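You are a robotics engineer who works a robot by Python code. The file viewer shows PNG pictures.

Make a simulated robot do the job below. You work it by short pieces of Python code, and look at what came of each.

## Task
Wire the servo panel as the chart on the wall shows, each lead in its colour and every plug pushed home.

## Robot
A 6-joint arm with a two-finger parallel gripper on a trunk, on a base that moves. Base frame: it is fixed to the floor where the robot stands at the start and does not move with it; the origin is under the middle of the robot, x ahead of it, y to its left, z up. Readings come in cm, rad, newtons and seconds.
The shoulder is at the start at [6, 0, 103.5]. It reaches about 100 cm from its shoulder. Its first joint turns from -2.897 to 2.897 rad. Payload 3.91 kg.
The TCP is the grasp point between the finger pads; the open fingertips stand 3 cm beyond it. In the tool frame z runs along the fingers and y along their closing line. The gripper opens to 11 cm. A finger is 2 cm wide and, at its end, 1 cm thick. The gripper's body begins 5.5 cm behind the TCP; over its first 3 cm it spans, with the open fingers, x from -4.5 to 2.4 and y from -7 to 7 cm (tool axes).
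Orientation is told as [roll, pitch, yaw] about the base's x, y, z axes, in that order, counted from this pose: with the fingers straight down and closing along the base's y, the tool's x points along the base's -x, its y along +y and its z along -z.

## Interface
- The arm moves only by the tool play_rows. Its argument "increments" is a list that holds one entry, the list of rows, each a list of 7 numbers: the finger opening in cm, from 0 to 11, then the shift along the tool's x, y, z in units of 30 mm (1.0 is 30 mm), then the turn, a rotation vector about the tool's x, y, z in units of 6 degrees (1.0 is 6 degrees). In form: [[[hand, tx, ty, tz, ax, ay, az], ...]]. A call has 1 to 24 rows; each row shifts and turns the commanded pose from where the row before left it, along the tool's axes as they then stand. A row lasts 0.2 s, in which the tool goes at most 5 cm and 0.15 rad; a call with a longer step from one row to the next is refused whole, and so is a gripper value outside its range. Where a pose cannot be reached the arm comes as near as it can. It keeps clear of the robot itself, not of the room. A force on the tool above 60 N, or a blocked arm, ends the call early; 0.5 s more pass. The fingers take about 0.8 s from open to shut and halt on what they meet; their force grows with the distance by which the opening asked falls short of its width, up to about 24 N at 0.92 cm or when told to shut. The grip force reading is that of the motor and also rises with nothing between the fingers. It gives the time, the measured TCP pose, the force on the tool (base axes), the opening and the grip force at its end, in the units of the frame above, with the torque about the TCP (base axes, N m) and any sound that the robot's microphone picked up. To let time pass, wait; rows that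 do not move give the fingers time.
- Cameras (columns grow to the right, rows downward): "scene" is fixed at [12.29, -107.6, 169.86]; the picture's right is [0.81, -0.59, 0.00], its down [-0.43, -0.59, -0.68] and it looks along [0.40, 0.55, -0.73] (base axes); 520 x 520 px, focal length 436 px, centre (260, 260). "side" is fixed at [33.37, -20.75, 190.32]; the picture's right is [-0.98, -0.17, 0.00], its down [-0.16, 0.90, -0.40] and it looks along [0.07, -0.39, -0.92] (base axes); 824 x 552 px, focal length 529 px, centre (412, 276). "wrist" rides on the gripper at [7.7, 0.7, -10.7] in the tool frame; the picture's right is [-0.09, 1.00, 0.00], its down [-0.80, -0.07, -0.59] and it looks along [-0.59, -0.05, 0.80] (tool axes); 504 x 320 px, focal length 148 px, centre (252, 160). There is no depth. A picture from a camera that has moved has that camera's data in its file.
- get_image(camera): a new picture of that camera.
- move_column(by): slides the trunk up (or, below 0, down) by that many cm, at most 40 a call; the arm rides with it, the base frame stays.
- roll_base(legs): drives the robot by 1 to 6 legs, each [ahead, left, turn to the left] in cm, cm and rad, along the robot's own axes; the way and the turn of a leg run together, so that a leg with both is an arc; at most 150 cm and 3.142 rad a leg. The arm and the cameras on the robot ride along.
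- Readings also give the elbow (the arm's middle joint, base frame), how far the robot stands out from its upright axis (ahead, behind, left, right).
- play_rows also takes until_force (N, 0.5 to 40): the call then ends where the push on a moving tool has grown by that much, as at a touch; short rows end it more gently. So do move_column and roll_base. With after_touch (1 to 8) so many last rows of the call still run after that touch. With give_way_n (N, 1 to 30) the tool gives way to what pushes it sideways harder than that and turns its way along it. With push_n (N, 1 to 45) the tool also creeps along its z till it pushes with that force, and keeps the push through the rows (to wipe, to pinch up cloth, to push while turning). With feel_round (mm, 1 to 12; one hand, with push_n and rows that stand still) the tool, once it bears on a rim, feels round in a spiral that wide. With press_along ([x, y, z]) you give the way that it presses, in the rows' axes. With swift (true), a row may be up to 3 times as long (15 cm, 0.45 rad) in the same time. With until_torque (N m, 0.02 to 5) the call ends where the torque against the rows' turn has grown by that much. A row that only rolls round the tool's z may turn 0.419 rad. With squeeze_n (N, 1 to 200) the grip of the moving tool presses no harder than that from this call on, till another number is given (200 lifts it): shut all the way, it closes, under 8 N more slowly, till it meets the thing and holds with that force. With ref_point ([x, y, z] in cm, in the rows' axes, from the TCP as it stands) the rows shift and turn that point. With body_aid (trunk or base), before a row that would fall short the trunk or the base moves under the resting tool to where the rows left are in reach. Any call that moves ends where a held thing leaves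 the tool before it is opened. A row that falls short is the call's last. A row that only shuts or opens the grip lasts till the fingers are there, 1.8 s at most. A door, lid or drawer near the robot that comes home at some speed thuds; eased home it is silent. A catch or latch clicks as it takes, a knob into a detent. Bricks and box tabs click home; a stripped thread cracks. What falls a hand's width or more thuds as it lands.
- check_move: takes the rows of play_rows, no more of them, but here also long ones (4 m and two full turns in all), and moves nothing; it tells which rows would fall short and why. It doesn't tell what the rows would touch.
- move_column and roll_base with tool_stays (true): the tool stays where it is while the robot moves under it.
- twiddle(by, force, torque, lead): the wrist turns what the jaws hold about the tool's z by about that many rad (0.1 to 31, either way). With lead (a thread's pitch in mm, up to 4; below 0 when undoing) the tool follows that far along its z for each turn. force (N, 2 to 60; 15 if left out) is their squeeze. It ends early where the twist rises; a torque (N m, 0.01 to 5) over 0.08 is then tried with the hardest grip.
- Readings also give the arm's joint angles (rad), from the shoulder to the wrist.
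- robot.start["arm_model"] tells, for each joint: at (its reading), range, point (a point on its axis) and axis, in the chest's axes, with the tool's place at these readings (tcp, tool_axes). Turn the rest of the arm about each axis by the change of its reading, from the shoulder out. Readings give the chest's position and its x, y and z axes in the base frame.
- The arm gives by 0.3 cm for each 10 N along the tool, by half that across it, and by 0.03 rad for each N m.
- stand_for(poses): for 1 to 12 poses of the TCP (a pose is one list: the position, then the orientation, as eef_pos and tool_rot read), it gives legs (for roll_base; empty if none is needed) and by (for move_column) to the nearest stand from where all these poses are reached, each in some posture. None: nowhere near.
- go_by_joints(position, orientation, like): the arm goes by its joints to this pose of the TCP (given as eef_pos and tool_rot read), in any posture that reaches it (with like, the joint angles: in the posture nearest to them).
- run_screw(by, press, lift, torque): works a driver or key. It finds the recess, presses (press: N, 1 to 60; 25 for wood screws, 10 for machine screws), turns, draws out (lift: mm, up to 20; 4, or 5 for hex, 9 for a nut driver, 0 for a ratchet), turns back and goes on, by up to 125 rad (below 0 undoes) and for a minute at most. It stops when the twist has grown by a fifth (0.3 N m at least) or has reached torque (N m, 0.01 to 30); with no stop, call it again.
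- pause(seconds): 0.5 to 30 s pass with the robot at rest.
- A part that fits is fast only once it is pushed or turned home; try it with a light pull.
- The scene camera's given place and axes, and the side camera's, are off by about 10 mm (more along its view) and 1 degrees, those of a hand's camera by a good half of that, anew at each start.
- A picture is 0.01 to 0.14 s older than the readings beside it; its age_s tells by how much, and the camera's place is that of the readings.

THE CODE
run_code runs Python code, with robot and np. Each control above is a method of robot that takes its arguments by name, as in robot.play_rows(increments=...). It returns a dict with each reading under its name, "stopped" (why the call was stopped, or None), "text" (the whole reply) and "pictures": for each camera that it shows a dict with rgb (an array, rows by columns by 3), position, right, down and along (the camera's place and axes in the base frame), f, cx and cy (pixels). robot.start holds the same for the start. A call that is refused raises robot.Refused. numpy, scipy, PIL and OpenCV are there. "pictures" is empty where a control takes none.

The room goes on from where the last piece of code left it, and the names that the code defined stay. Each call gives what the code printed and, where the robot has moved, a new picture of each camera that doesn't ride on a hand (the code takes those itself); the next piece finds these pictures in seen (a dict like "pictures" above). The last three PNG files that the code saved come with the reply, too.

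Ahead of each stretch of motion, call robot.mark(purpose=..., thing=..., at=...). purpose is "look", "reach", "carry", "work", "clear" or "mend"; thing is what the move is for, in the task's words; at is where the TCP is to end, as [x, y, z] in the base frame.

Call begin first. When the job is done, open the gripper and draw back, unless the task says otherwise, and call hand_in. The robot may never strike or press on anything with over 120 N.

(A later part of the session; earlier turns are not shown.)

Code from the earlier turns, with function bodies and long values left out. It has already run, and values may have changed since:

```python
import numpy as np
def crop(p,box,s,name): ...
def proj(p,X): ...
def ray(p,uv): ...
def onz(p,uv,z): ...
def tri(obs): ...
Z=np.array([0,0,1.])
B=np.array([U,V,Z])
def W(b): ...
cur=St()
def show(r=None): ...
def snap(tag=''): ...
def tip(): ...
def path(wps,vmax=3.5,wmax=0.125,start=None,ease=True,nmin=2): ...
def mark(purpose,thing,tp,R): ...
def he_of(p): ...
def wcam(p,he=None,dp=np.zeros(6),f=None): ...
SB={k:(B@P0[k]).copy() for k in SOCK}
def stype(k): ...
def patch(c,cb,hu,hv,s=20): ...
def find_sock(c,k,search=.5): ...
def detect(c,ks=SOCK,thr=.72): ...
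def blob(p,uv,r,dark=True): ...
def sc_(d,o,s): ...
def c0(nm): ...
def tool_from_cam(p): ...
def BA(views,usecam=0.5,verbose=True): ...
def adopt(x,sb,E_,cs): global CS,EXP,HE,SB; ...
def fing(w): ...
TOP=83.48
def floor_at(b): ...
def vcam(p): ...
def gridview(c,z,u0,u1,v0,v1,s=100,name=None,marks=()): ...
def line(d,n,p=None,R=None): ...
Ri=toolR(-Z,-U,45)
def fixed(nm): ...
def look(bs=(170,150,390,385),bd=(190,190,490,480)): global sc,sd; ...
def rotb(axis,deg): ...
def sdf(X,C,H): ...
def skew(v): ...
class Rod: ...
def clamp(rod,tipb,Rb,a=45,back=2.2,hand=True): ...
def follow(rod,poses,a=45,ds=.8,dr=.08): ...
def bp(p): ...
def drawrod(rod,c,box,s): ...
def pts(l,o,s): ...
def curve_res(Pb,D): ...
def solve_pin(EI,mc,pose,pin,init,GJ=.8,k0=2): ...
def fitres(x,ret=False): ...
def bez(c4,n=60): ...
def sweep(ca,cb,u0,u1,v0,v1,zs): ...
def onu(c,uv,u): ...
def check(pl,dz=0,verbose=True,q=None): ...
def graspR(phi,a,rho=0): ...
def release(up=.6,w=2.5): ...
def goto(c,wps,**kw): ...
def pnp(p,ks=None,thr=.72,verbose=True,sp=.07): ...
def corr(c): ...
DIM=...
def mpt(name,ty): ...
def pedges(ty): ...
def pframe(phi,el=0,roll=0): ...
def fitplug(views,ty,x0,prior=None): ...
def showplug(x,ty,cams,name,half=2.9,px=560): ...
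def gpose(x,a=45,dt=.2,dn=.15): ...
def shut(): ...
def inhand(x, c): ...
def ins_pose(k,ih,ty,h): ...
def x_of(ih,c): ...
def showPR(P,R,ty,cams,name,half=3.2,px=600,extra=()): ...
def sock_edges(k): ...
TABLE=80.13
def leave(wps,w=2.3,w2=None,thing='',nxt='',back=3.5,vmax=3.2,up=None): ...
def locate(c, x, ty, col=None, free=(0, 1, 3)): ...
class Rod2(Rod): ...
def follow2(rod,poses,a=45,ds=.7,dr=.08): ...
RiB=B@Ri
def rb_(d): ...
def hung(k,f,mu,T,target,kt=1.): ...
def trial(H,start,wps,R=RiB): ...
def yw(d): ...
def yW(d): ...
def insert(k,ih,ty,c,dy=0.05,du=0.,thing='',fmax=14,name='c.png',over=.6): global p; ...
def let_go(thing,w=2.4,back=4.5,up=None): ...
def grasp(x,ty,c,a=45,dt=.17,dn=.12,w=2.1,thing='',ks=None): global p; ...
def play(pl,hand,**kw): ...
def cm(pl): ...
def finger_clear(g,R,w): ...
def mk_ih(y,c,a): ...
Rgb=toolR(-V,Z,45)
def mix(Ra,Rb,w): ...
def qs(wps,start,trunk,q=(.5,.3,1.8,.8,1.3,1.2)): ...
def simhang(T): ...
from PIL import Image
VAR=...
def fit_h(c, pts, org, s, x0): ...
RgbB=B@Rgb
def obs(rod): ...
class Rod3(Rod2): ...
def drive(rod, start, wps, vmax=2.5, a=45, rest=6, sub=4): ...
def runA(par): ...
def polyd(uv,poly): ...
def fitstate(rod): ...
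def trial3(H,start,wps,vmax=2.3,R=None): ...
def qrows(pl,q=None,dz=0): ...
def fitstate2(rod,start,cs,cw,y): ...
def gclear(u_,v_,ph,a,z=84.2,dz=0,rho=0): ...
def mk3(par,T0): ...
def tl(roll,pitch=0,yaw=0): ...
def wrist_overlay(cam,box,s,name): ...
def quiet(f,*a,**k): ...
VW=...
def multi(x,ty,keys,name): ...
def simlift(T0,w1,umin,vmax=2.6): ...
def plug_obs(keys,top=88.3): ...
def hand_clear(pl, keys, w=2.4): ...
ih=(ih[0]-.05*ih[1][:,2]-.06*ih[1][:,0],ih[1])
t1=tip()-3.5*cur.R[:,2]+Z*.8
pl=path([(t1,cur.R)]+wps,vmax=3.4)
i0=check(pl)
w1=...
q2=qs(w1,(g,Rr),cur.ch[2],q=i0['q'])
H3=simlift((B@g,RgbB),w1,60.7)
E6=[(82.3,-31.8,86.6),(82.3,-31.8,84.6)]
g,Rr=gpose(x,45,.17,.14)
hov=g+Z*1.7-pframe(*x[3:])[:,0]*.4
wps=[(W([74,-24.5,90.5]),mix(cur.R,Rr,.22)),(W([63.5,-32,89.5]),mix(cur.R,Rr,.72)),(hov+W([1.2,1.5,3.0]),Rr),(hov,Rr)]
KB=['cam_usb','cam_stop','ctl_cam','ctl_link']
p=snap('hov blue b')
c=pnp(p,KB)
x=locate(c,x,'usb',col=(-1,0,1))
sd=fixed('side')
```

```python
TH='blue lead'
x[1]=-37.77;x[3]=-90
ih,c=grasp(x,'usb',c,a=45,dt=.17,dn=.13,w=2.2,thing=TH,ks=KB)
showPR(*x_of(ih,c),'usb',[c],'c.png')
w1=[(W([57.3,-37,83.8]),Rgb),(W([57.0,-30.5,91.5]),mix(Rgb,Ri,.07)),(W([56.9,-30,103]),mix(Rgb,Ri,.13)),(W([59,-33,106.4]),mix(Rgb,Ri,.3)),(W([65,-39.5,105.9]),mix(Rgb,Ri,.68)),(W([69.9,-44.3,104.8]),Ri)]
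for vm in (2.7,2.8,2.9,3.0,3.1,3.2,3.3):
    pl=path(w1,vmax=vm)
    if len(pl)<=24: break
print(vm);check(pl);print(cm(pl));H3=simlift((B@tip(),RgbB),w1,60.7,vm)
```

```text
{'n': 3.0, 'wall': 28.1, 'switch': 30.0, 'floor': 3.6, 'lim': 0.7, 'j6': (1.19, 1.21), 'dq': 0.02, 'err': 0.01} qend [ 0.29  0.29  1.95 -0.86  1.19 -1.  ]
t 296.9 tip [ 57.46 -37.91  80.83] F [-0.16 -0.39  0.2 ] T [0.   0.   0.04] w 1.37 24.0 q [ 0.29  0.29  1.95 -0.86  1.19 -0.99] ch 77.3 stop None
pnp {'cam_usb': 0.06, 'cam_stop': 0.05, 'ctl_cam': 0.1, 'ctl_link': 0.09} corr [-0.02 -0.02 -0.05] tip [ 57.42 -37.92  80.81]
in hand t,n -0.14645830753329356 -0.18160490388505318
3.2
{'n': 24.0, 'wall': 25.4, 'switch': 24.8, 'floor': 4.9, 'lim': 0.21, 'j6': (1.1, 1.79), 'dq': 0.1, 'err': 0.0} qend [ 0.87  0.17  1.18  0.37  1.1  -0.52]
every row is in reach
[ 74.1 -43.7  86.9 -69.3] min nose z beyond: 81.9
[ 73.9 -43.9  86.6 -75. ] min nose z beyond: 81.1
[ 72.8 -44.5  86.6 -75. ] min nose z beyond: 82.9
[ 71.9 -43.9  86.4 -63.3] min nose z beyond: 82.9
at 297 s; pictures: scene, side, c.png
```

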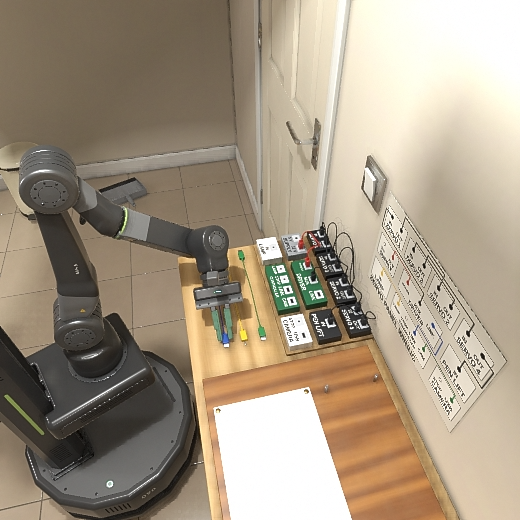

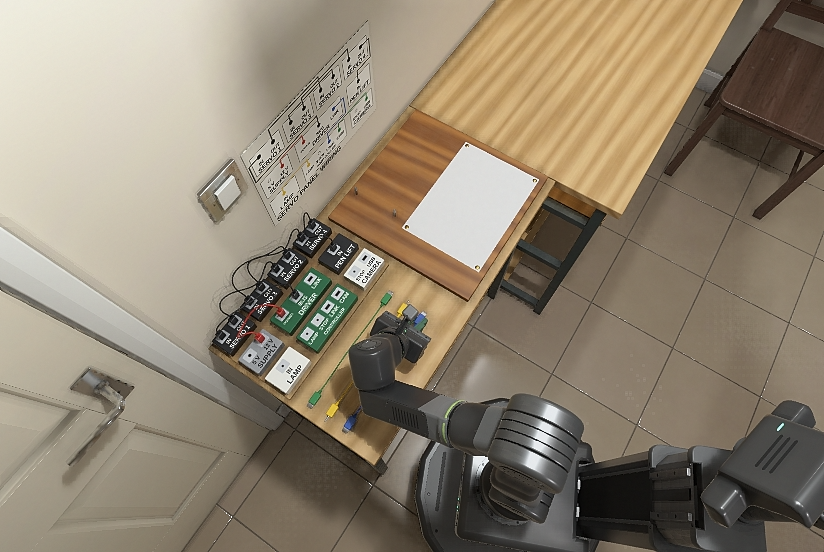

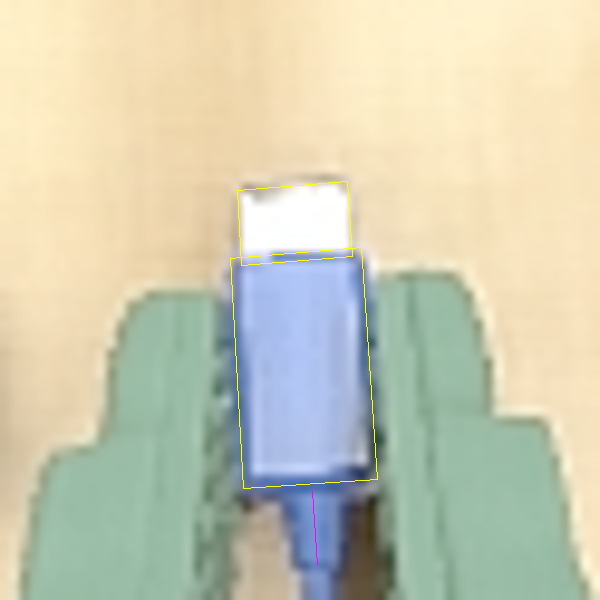

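```python
g,Rs_=ins_pose('drv_link',ih,'usb',1.15); mark('carry',TH,g,Rs_);print(B@g)
w1[-1]=(W([69.9,-44.8,104.7]),Ri)
for vm in (3.0,3.1,3.2,3.3,3.4):
    pl=path(w1,vmax=vm)
    if len(pl)<=24: break
check(pl);r=play(pl,0);show()
KH=['lamp_in','ctl_lamp','ctl_stop','ctl_cam','ctl_link','drv_link','sup_5']
p=snap('hang blue');c=pnp(p,KH);sc=fixed('scene'); sd=fixed('side')
crop(sc,(200,230,360,390),6,'a.png');Image.fromarray(p['rgb']).resize((1512,960),Image.LANCZOS).save('c.png')
```

```text
[ 82.3  -31.85  86.58]
{'n': 24.0, 'wall': 25.4, 'switch': 24.8, 'floor': 4.9, 'lim': 0.21, 'j6': (1.1, 1.79), 'dq': 0.1, 'err': 0.0} qend [ 0.89  0.17  1.17  0.37  1.1  -0.53]
t 302.9 tip [ 69.9  -44.8  104.69] F [0.01 0.22 0.5 ] T [ 0.04  0.01 -0.02] w 1.37 24.1 q [ 0.89  0.17  1.18  0.38  1.1  -0.54] ch 77.3 stop None
pnp {'ctl_cam': 0.09, 'ctl_link': 0.08, 'drv_link': 0.04, 'sup_5': 0.04} corr [0.02 0.01 0.02] tip [ 69.89 -44.75 104.81]
at 303 s; pictures: scene, side, a.png, c.png
```

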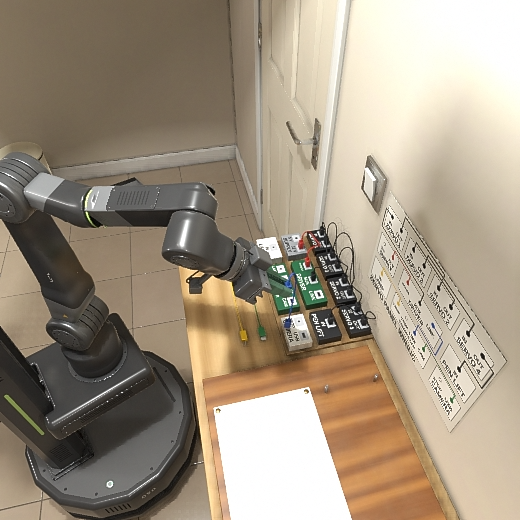

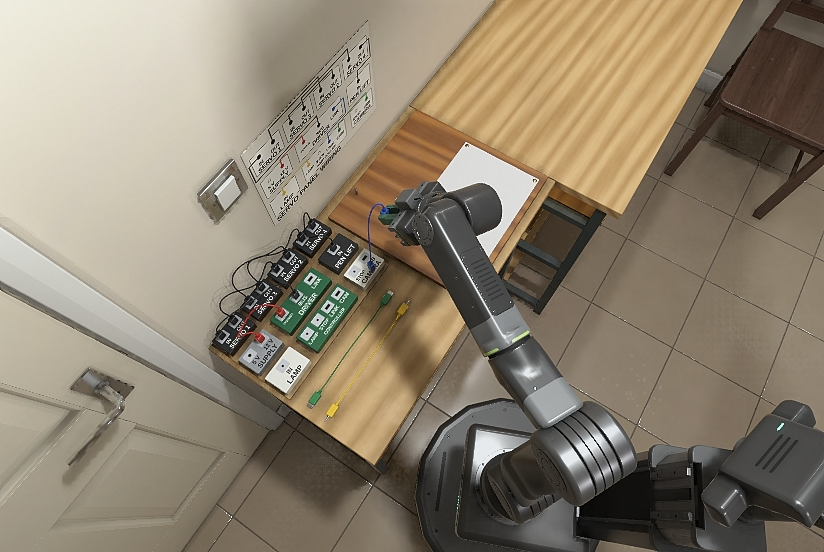

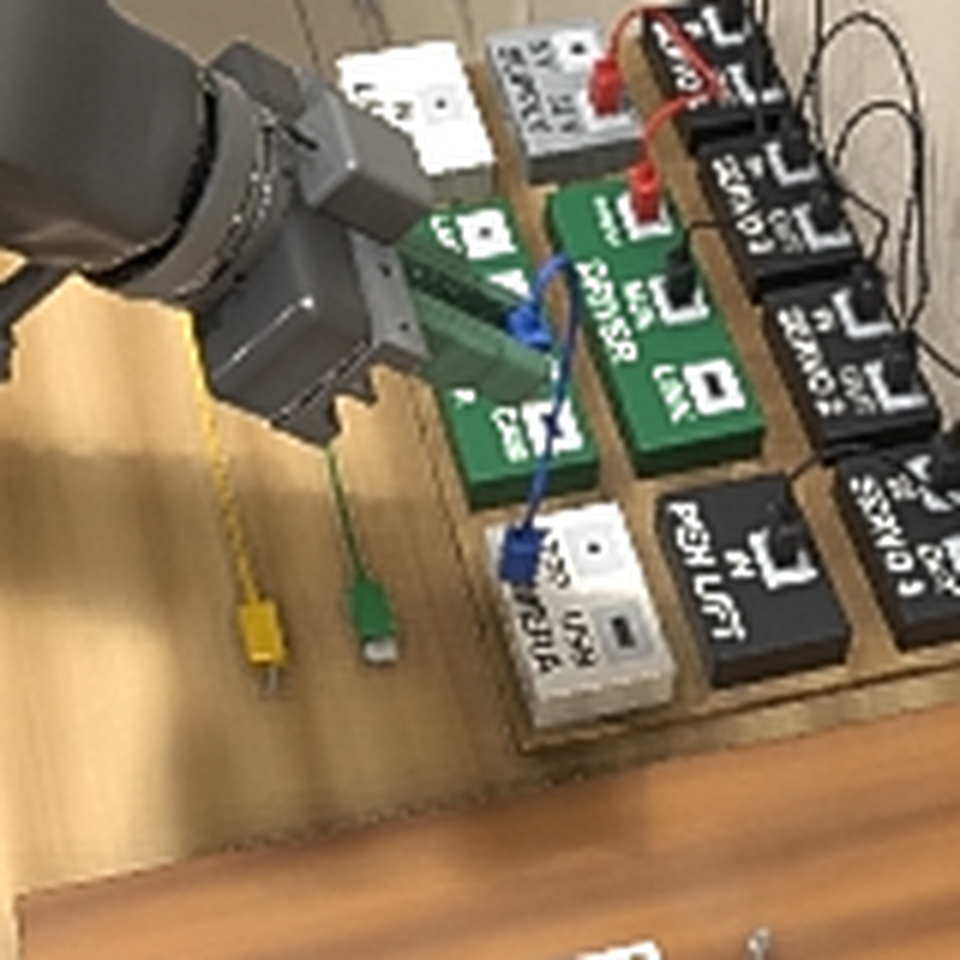

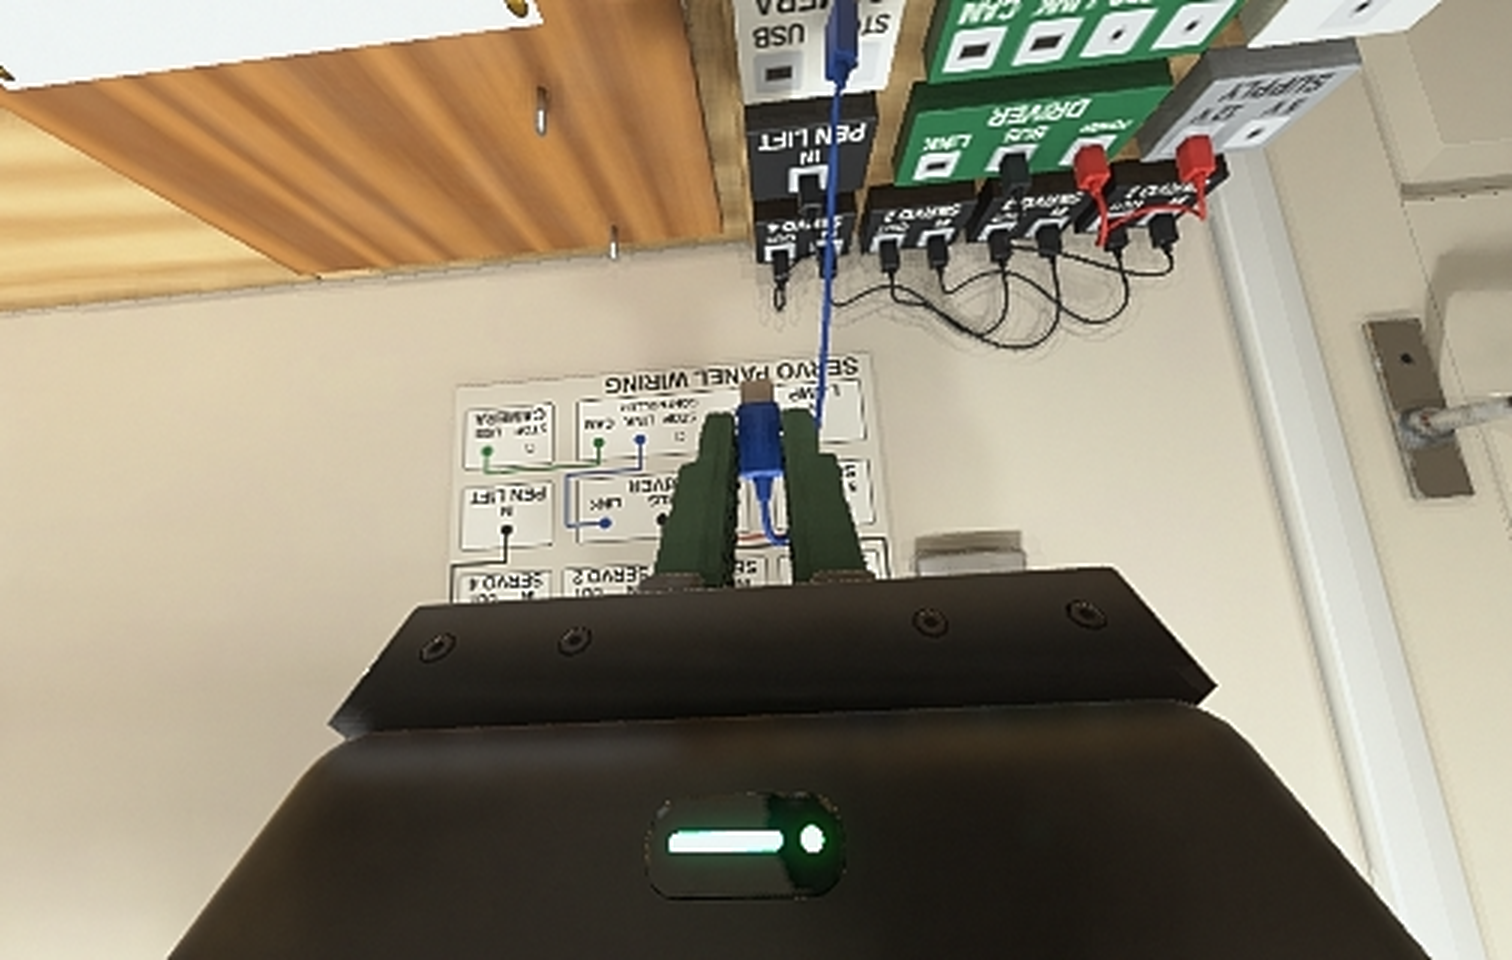

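```python
print(B@tri([(sc,(200+520/6,230+555/6)),(c,(843/3,40/3))]))
p=snap('hang blue 2');c=pnp(p,KH);sc=fixed('scene'); sd=fixed('side')
crop(c,(250,0,300,44),16,'a.png');crop(sc,(270,265,310,345),12,'b.png');crop(sd,(355,245,390,285),20,'c.png')
```

```text
[ 71.81 -39.96  86.26]
pnp {'ctl_cam': 0.06, 'drv_link': 0.08, 'sup_5': 0.04} corr [-0.02  0.01 -0.  ] tip [ 69.95 -44.83 104.74]
at 305 s; pictures: a.png, b.png, c.png
```

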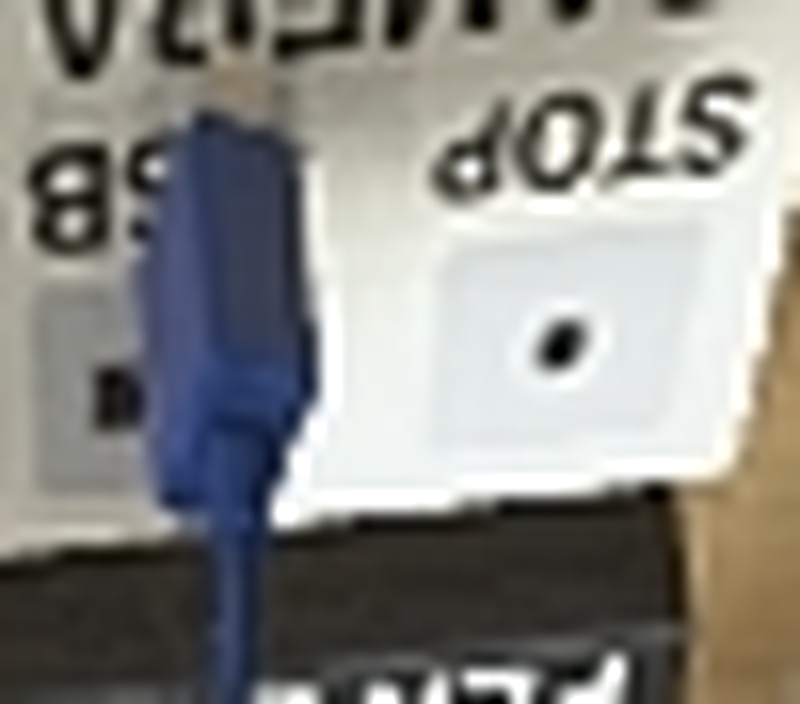

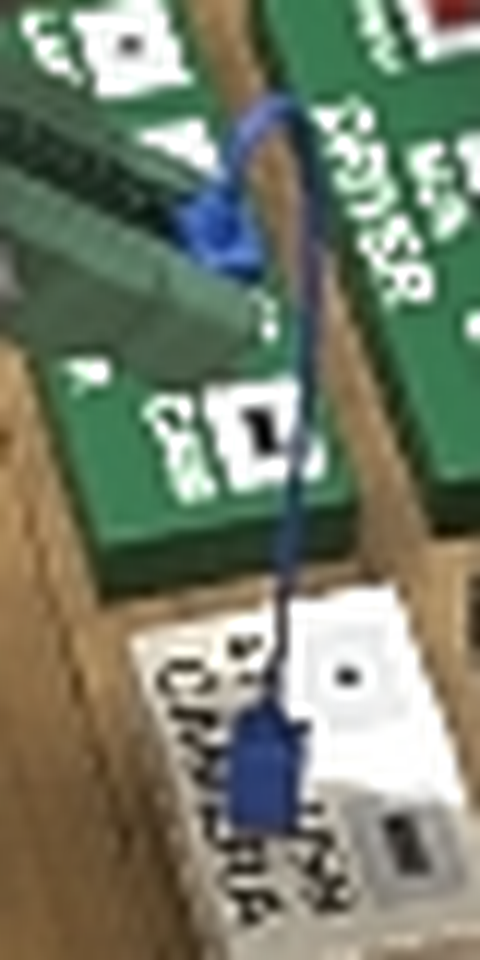

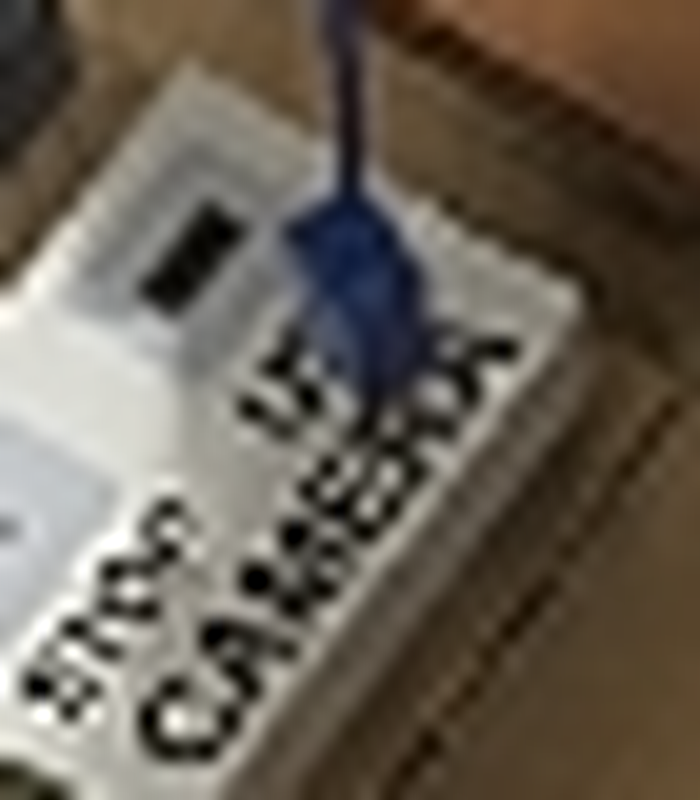

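```python
wps=[(W([69.5,-45.5,103.7]),Ri),(W([71,-43,101.6]),Ri),(W([75.5,-37,96.3]),Ri),(W([80.8,-32.7,89.8]),Ri),(g,Rs_)]
pl=path(wps,vmax=1.9);check(pl);print(hand_clear(pl+[(pl[-1][0]-Z*2.1,Rs_)],['drv_bus','pen_in','drv_pow'],1.4));r=play(pl,0);show()
p=snap('pre drv_link');c=pnp(p,['drv_link','ctl_cam','ctl_link','ctl_stop','ctl_lamp'],thr=.6)
showPR(*x_of(ih,c),'usb',[c],'c.png',extra=sock_edges('drv_link'))
sc=fixed('scene'); sd=fixed('side');crop(sc,(250,250,380,370),7,'a.png');Image.fromarray(p['rgb']).resize((1512,960),Image.LANCZOS).save('b.png')
```

```text
{'n': 16.0, 'wall': 13.0, 'switch': 17.5, 'floor': 7.4, 'lim': 0.92, 'j6': (0.51, 1.09), 'dq': 0.05, 'err': 0.01} qend [ 0.5   0.4   1.45  0.13  0.51 -0.18]
2.05
t 309.0 tip [ 82.36 -31.92  86.68] F [-0.45  0.03 -0.2 ] T [-0.03  0.03 -0.01] w 1.37 24.1 q [ 0.5   0.4   1.45  0.14  0.51 -0.2 ] ch 77.3 stop None
pnp {'ctl_cam': 0.16, 'ctl_link': 0.25, 'ctl_stop': 0.1} corr [-0.04  0.09 -0.03] tip [ 82.36 -31.83  86.68]
at 309 s; pictures: scene, side, c.png, a.png, b.png
```

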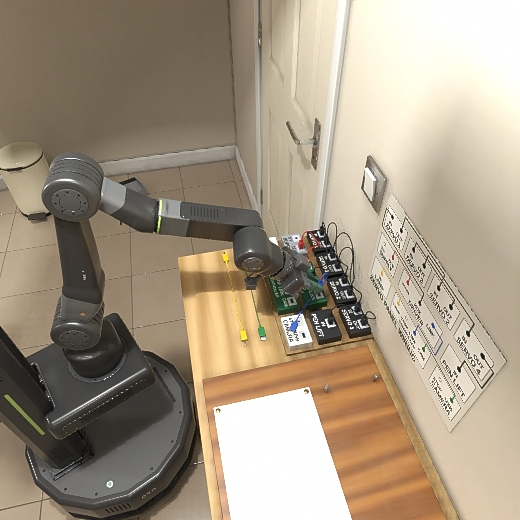

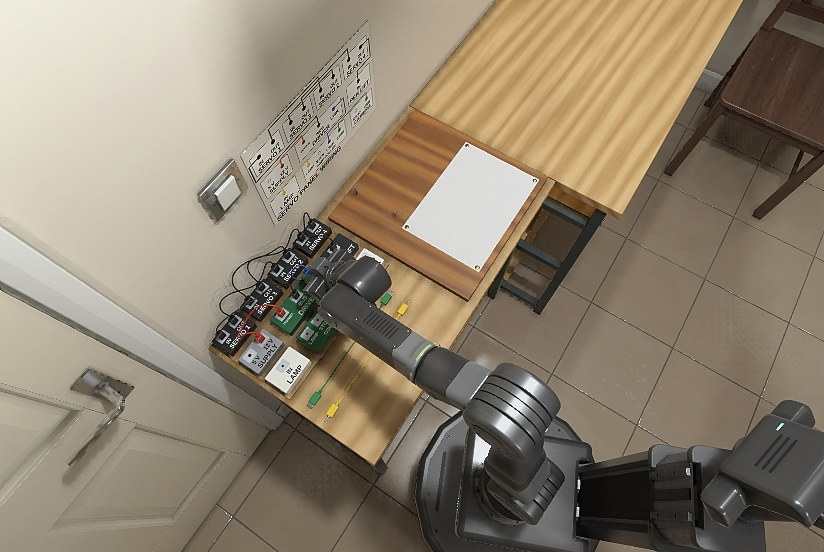

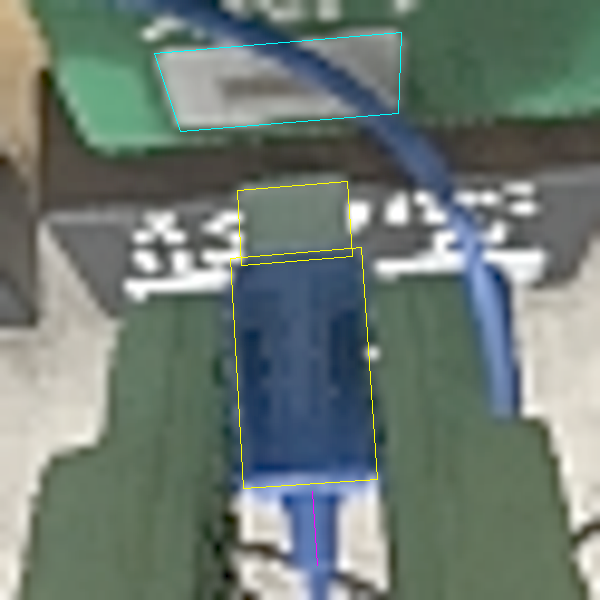

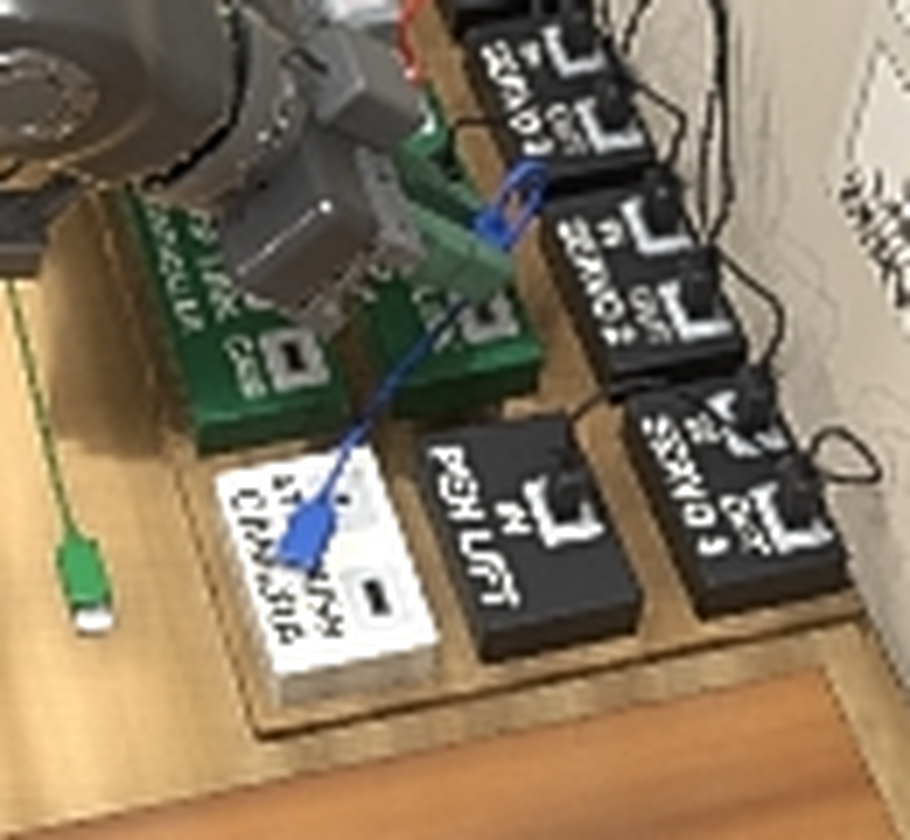

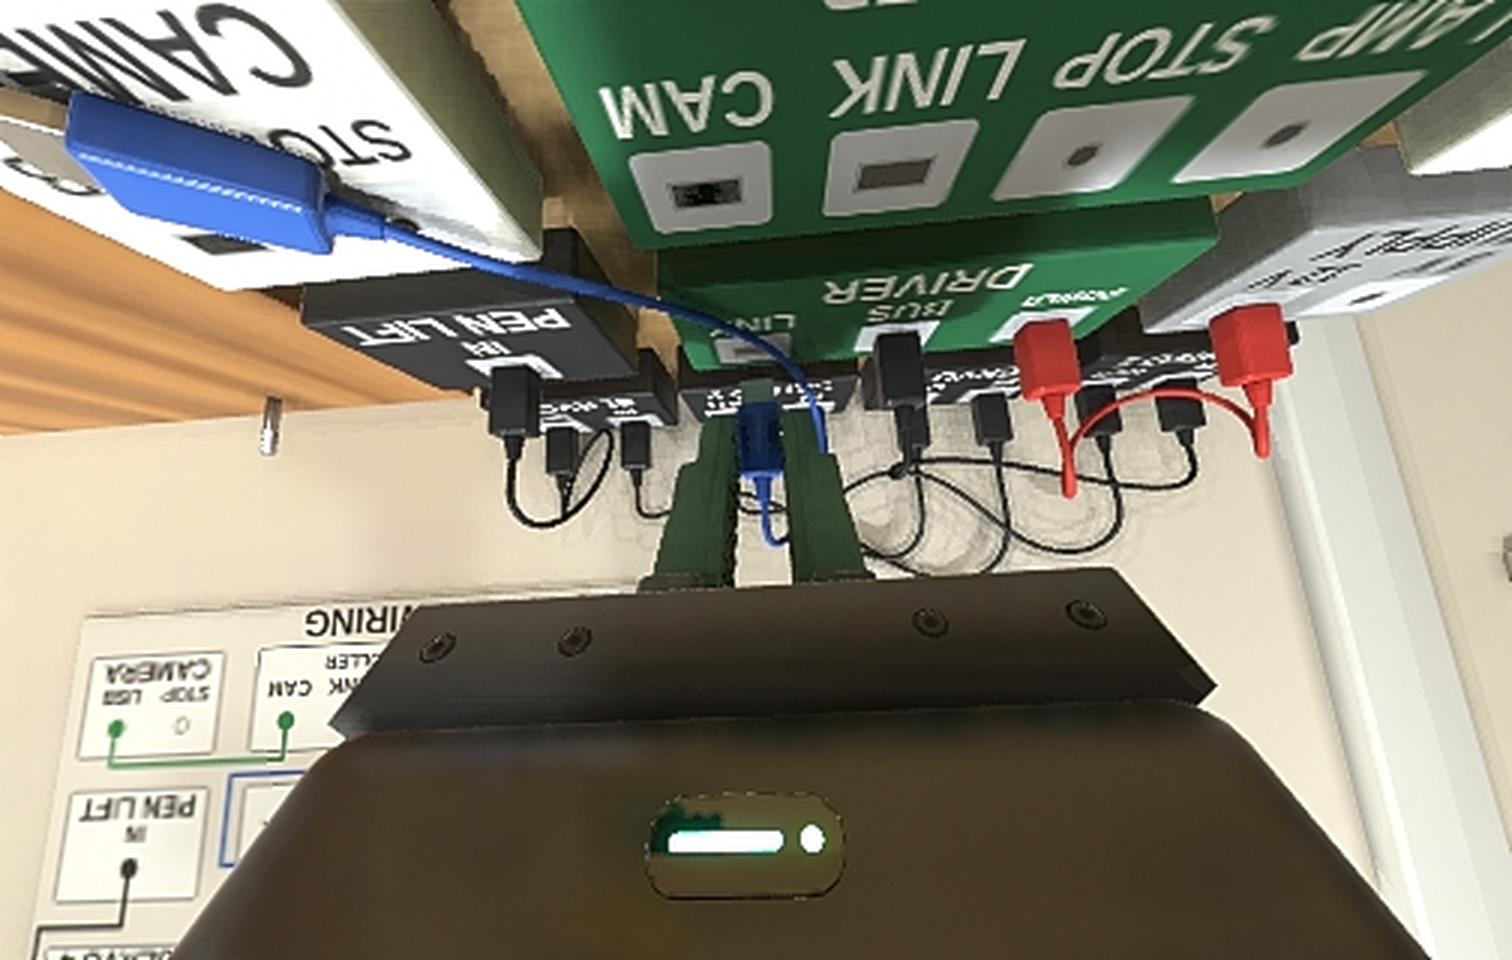

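```python
cwp=np.array([(822,450),(820,425),(812,398),(798,372),(780,352),(750,333),(700,312),(650,297),(560,275),(450,248),(390,232)])/3
csp=np.array([(545,190),(510,245),(465,295),(450,312),(430,337),(400,372),(370,412),(335,468),(322,495)])/7+(250,250)
for uv in cwp:
    d=ray(c,uv);s_=np.linspace(4,20,400);X=np.array(c['position'])+s_[:,None]*d;e=polyd(proj(sc,X),csp);i=e.argmin();print((B@X[i]).round(2),round(e[i],2))
crop(sc,(295,268,335,312),22,'a.png');crop(sd,(290,255,330,300),20,'b.png')
```

```text
[ 85.29 -29.39  86.7 ] 0.22
[ 84.97 -29.42  85.73] 0.05
[ 84.33 -29.71  84.79] 0.0
[ 83.37 -30.24  84.06] 0.01
[ 82.32 -30.89  83.69] 0.04
[ 81.07 -31.85  83.52] 0.01
[ 79.48 -33.22  83.55] 0.05
[ 78.27 -34.36  83.7 ] 0.03
[ 76.67 -36.02  83.95] 0.08
[ 75.29 -37.62  84.1 ] 0.03
[ 74.7  -38.37  84.12] 0.02
at 309 s; pictures: a.png, b.png
```

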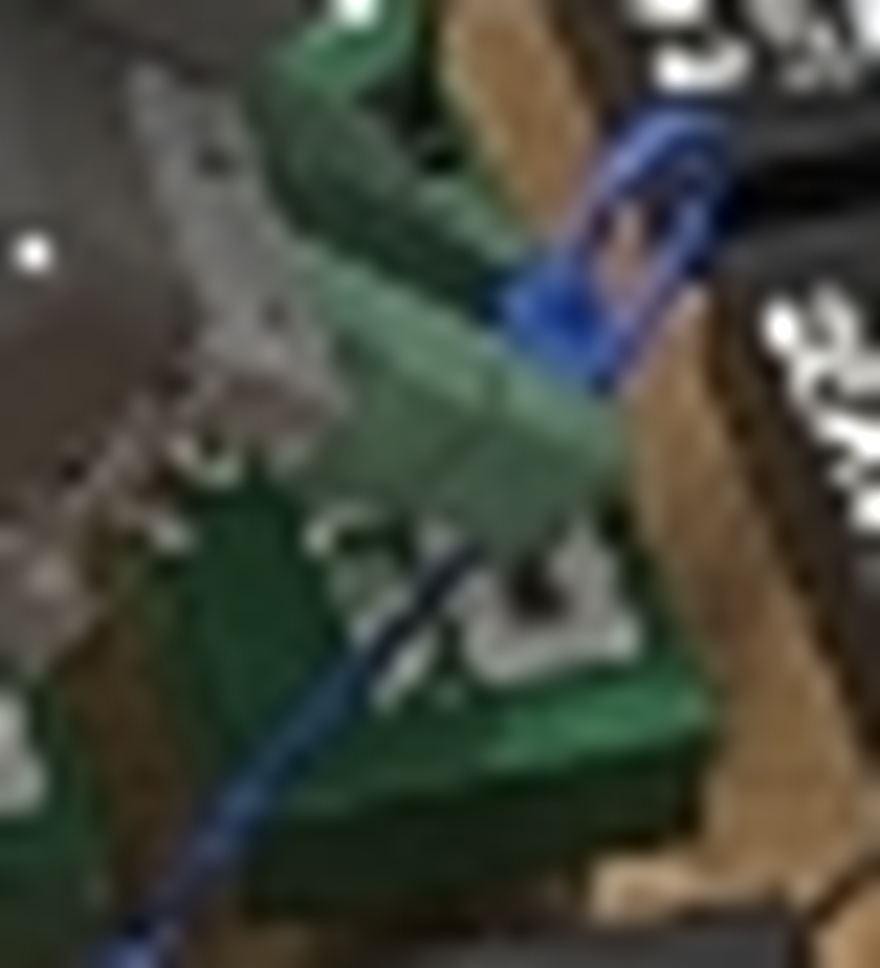

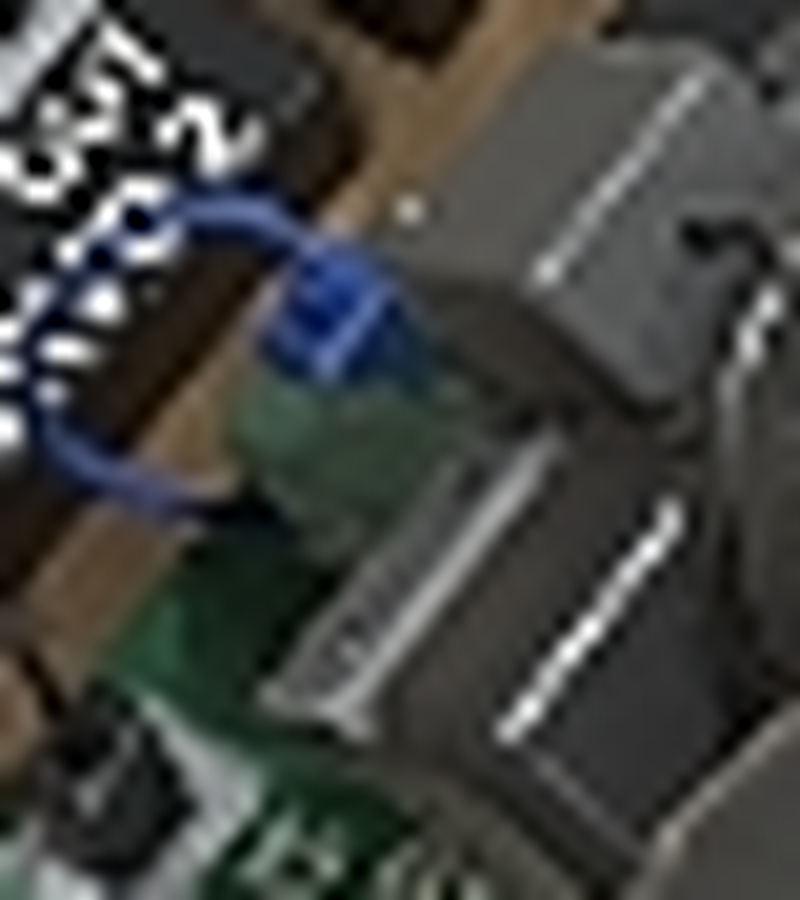

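```python
def nose_of(ih,c,ty,dy=.05):
    bl,_,_,nl,_,_=DIM[ty];P_,R_=x_of(ih,c);return B@(P_+R_[:,0]*(bl/2+nl)+c['R'][:,1]*(dy-ih[0][1]))
n0=nose_of(ih,c,'usb');d=SB['drv_link']+[0,0,.16]-n0;print(n0,d)
mark('work','blue lead plug into DRIVER LINK',tip()+W(d),Rs_)
r=play(path([(tip()+W(d),Rs_)],vmax=.4,ease=False),0,until_force=4);show()
p=snap('low drv_link');c=pnp(p,['ctl_cam','ctl_link','ctl_stop','ctl_lamp'],thr=.6);print(nose_of(ih,c,'usb'))
sc=fixed('scene'); sd=fixed('side')
crop(c,(215,95,295,165),12,'a.png');crop(sc,(295,272,335,316),22,'b.png');crop(sd,(290,258,330,303),20,'c.png')
```

```text
[ 82.55 -31.78  84.73] [-0.07 -0.03 -1.09]
t 310.8 tip [ 82.2  -31.95  85.59] F [-0.43 -0.51 -0.8 ] T [-0.02 -0.04 -0.01] w 1.37 24.3 q [ 0.5   0.41  1.48  0.14  0.48 -0.19] ch 77.3 stop None
pnp {'ctl_cam': 0.19, 'ctl_link': 0.14} corr [ 0.06  0.04 -0.1 ] tip [ 82.27 -31.94  85.51]
[ 82.46 -31.89  83.56]
at 311 s; pictures: scene, side, a.png, b.png, c.png
```

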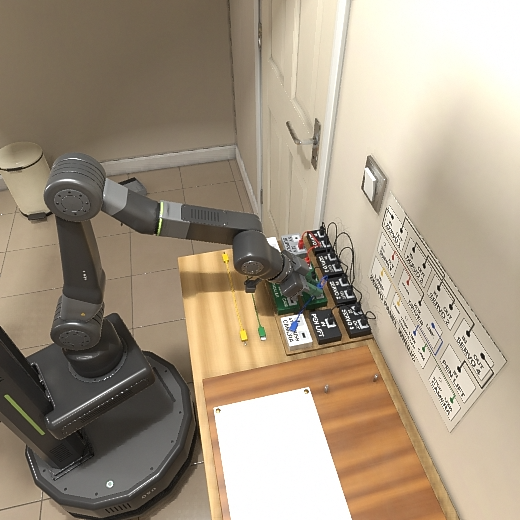

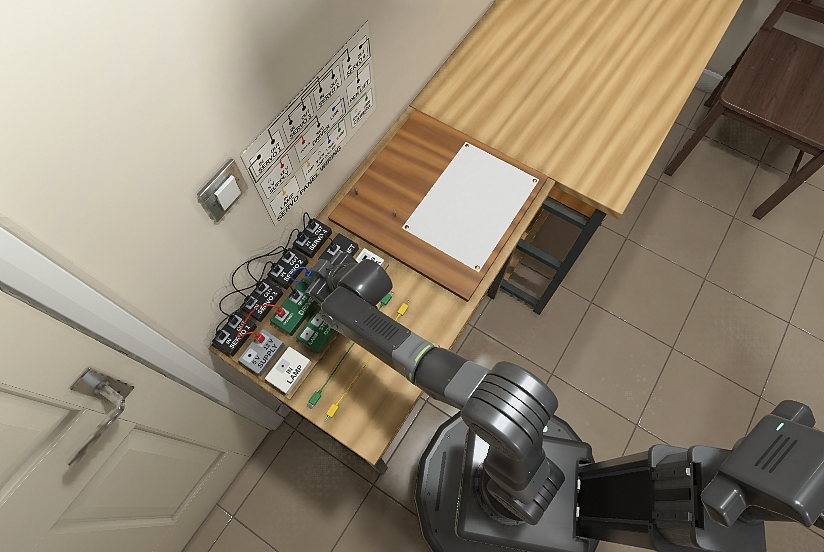

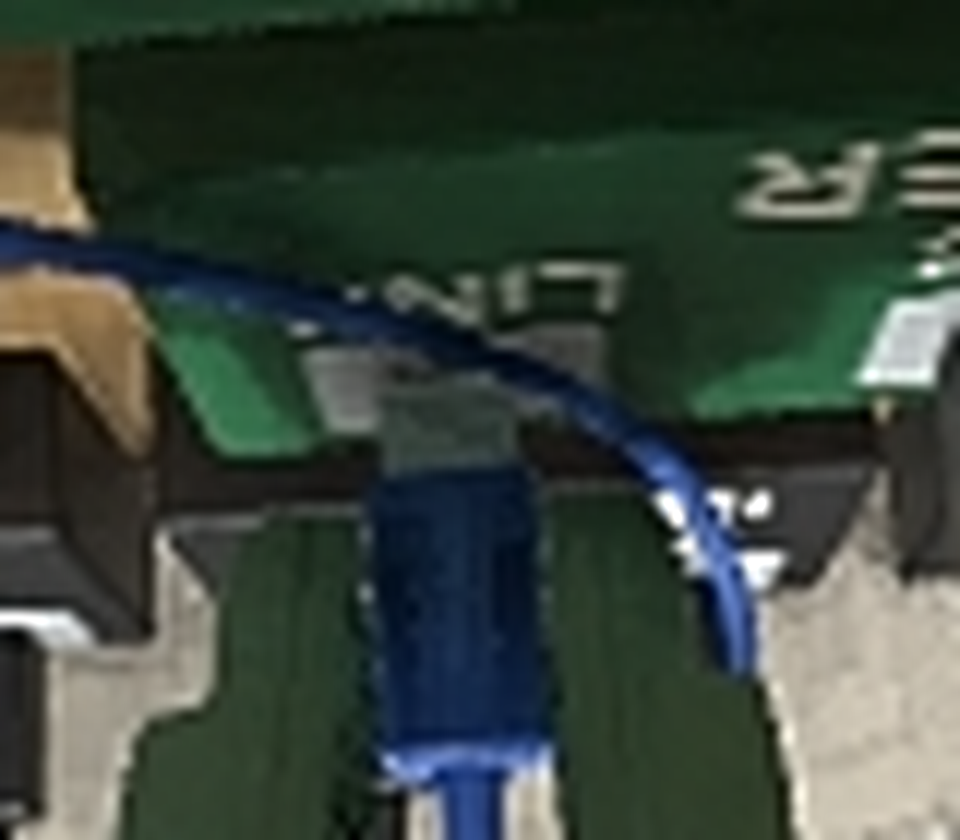

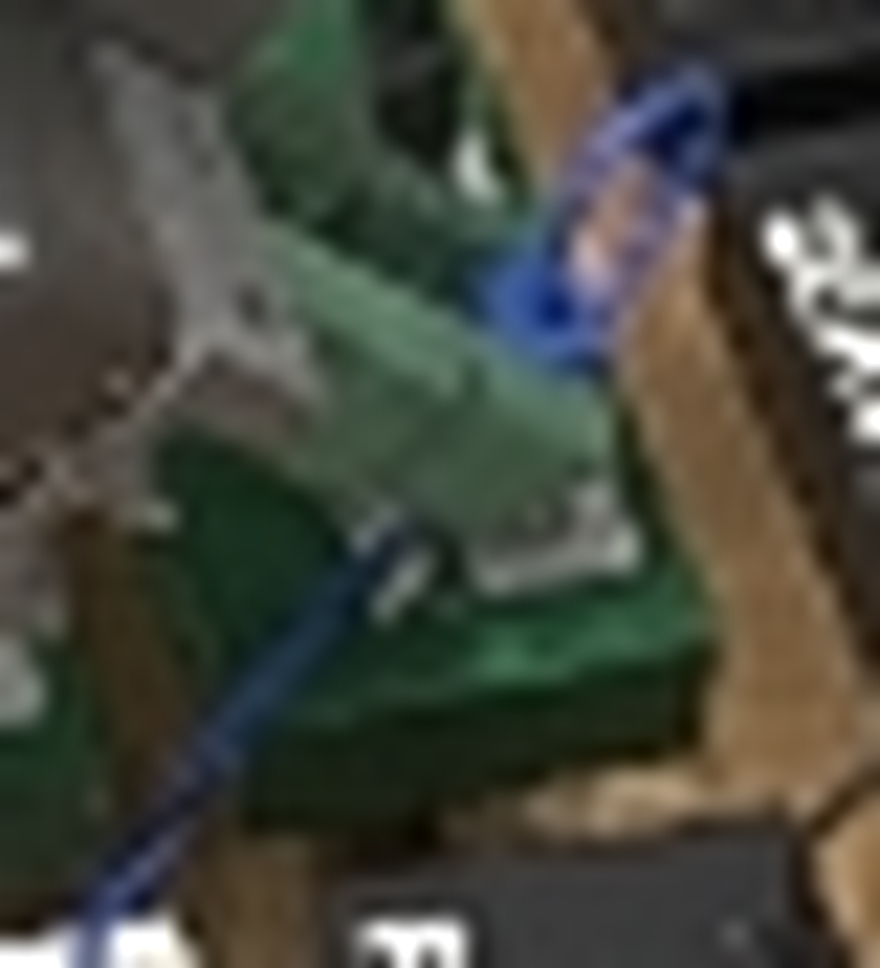

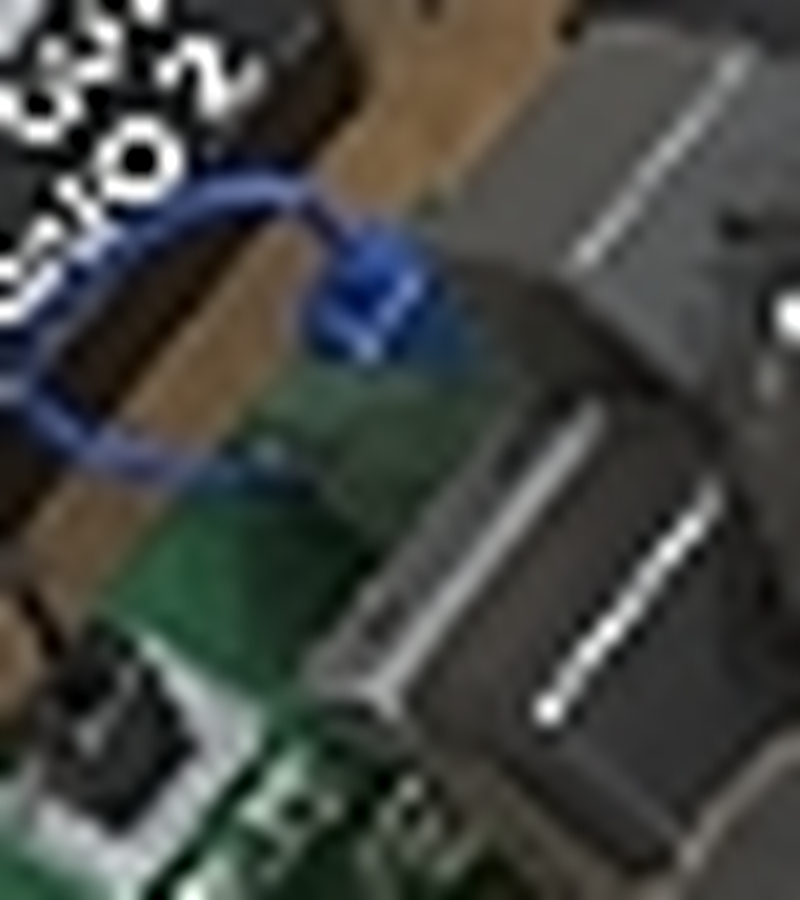

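```python
for uv in ((200,283),(300,305),(400,335),(450,350),(500,369),(550,391),(600,418)):
    print((B@onz(c,(215+uv[0]/12,95+uv[1]/12),TOP+.15)).round(2))
showPR(*x_of(ih,c),'usb',[c],'c.png',extra=sock_edges('drv_link'))
```

```text
[ 79.58 -33.54  83.63]
[ 80.12 -32.87  83.63]
[ 80.84 -32.17  83.63]
[ 81.24 -31.79  83.63]
[ 81.74 -31.4   83.63]
[ 82.35 -30.98  83.63]
[ 83.13 -30.52  83.63]
at 311 s; pictures: c.png
```

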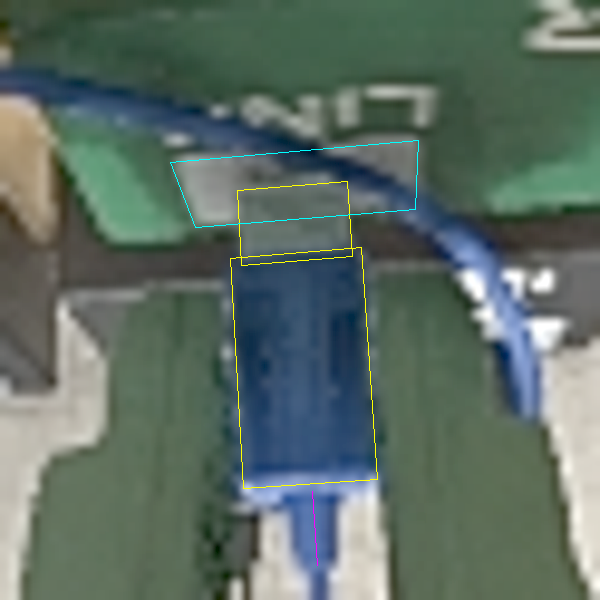

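```python
t0_=tip();n0=nose_of(ih,c,'usb');back=t0_+W([SB['drv_link'][0]-n0[0],SB['drv_link'][1]-n0[1],.08])
mark('mend','blue lead cable beside DRIVER LINK',back,Rs_)
out=t0_+W([-.65,.85,.03])
pl=path([(out,Rs_)],vmax=.4,ease=False)+[(out-3*Rs_[:,2],Rs_)]+path([(back,Rs_)],vmax=.4,ease=False,start=(out,Rs_))
r=play(pl,0,until_force=4);show()
p=snap('low drv_link 2');c=pnp(p,['ctl_cam','ctl_link','ctl_stop','ctl_lamp','drv_link'],thr=.6);print(nose_of(ih,c,'usb'))
sc=fixed('scene'); sd=fixed('side')
crop(c,(215,95,295,165),12,'a.png');crop(sc,(275,272,335,340),14,'b.png');showPR(*x_of(ih,c),'usb',[c],'c.png',extra=sock_edges('drv_link'))
```

```text
t 312.5 tip [ 82.09 -31.88  85.57] F [0.55 0.24 0.2 ] T [ 0.02 -0.01  0.03] w 1.37 24.4 q [ 0.5   0.41  1.47  0.15  0.5  -0.2 ] ch 77.3 stop None
pnp {'ctl_cam': 0.1, 'ctl_link': 0.08} corr [ 0.02  0.03 -0.05] tip [ 82.25 -31.86  85.59]
[ 82.41 -31.81  83.63]
at 313 s; pictures: scene, side, a.png, b.png, c.png
```

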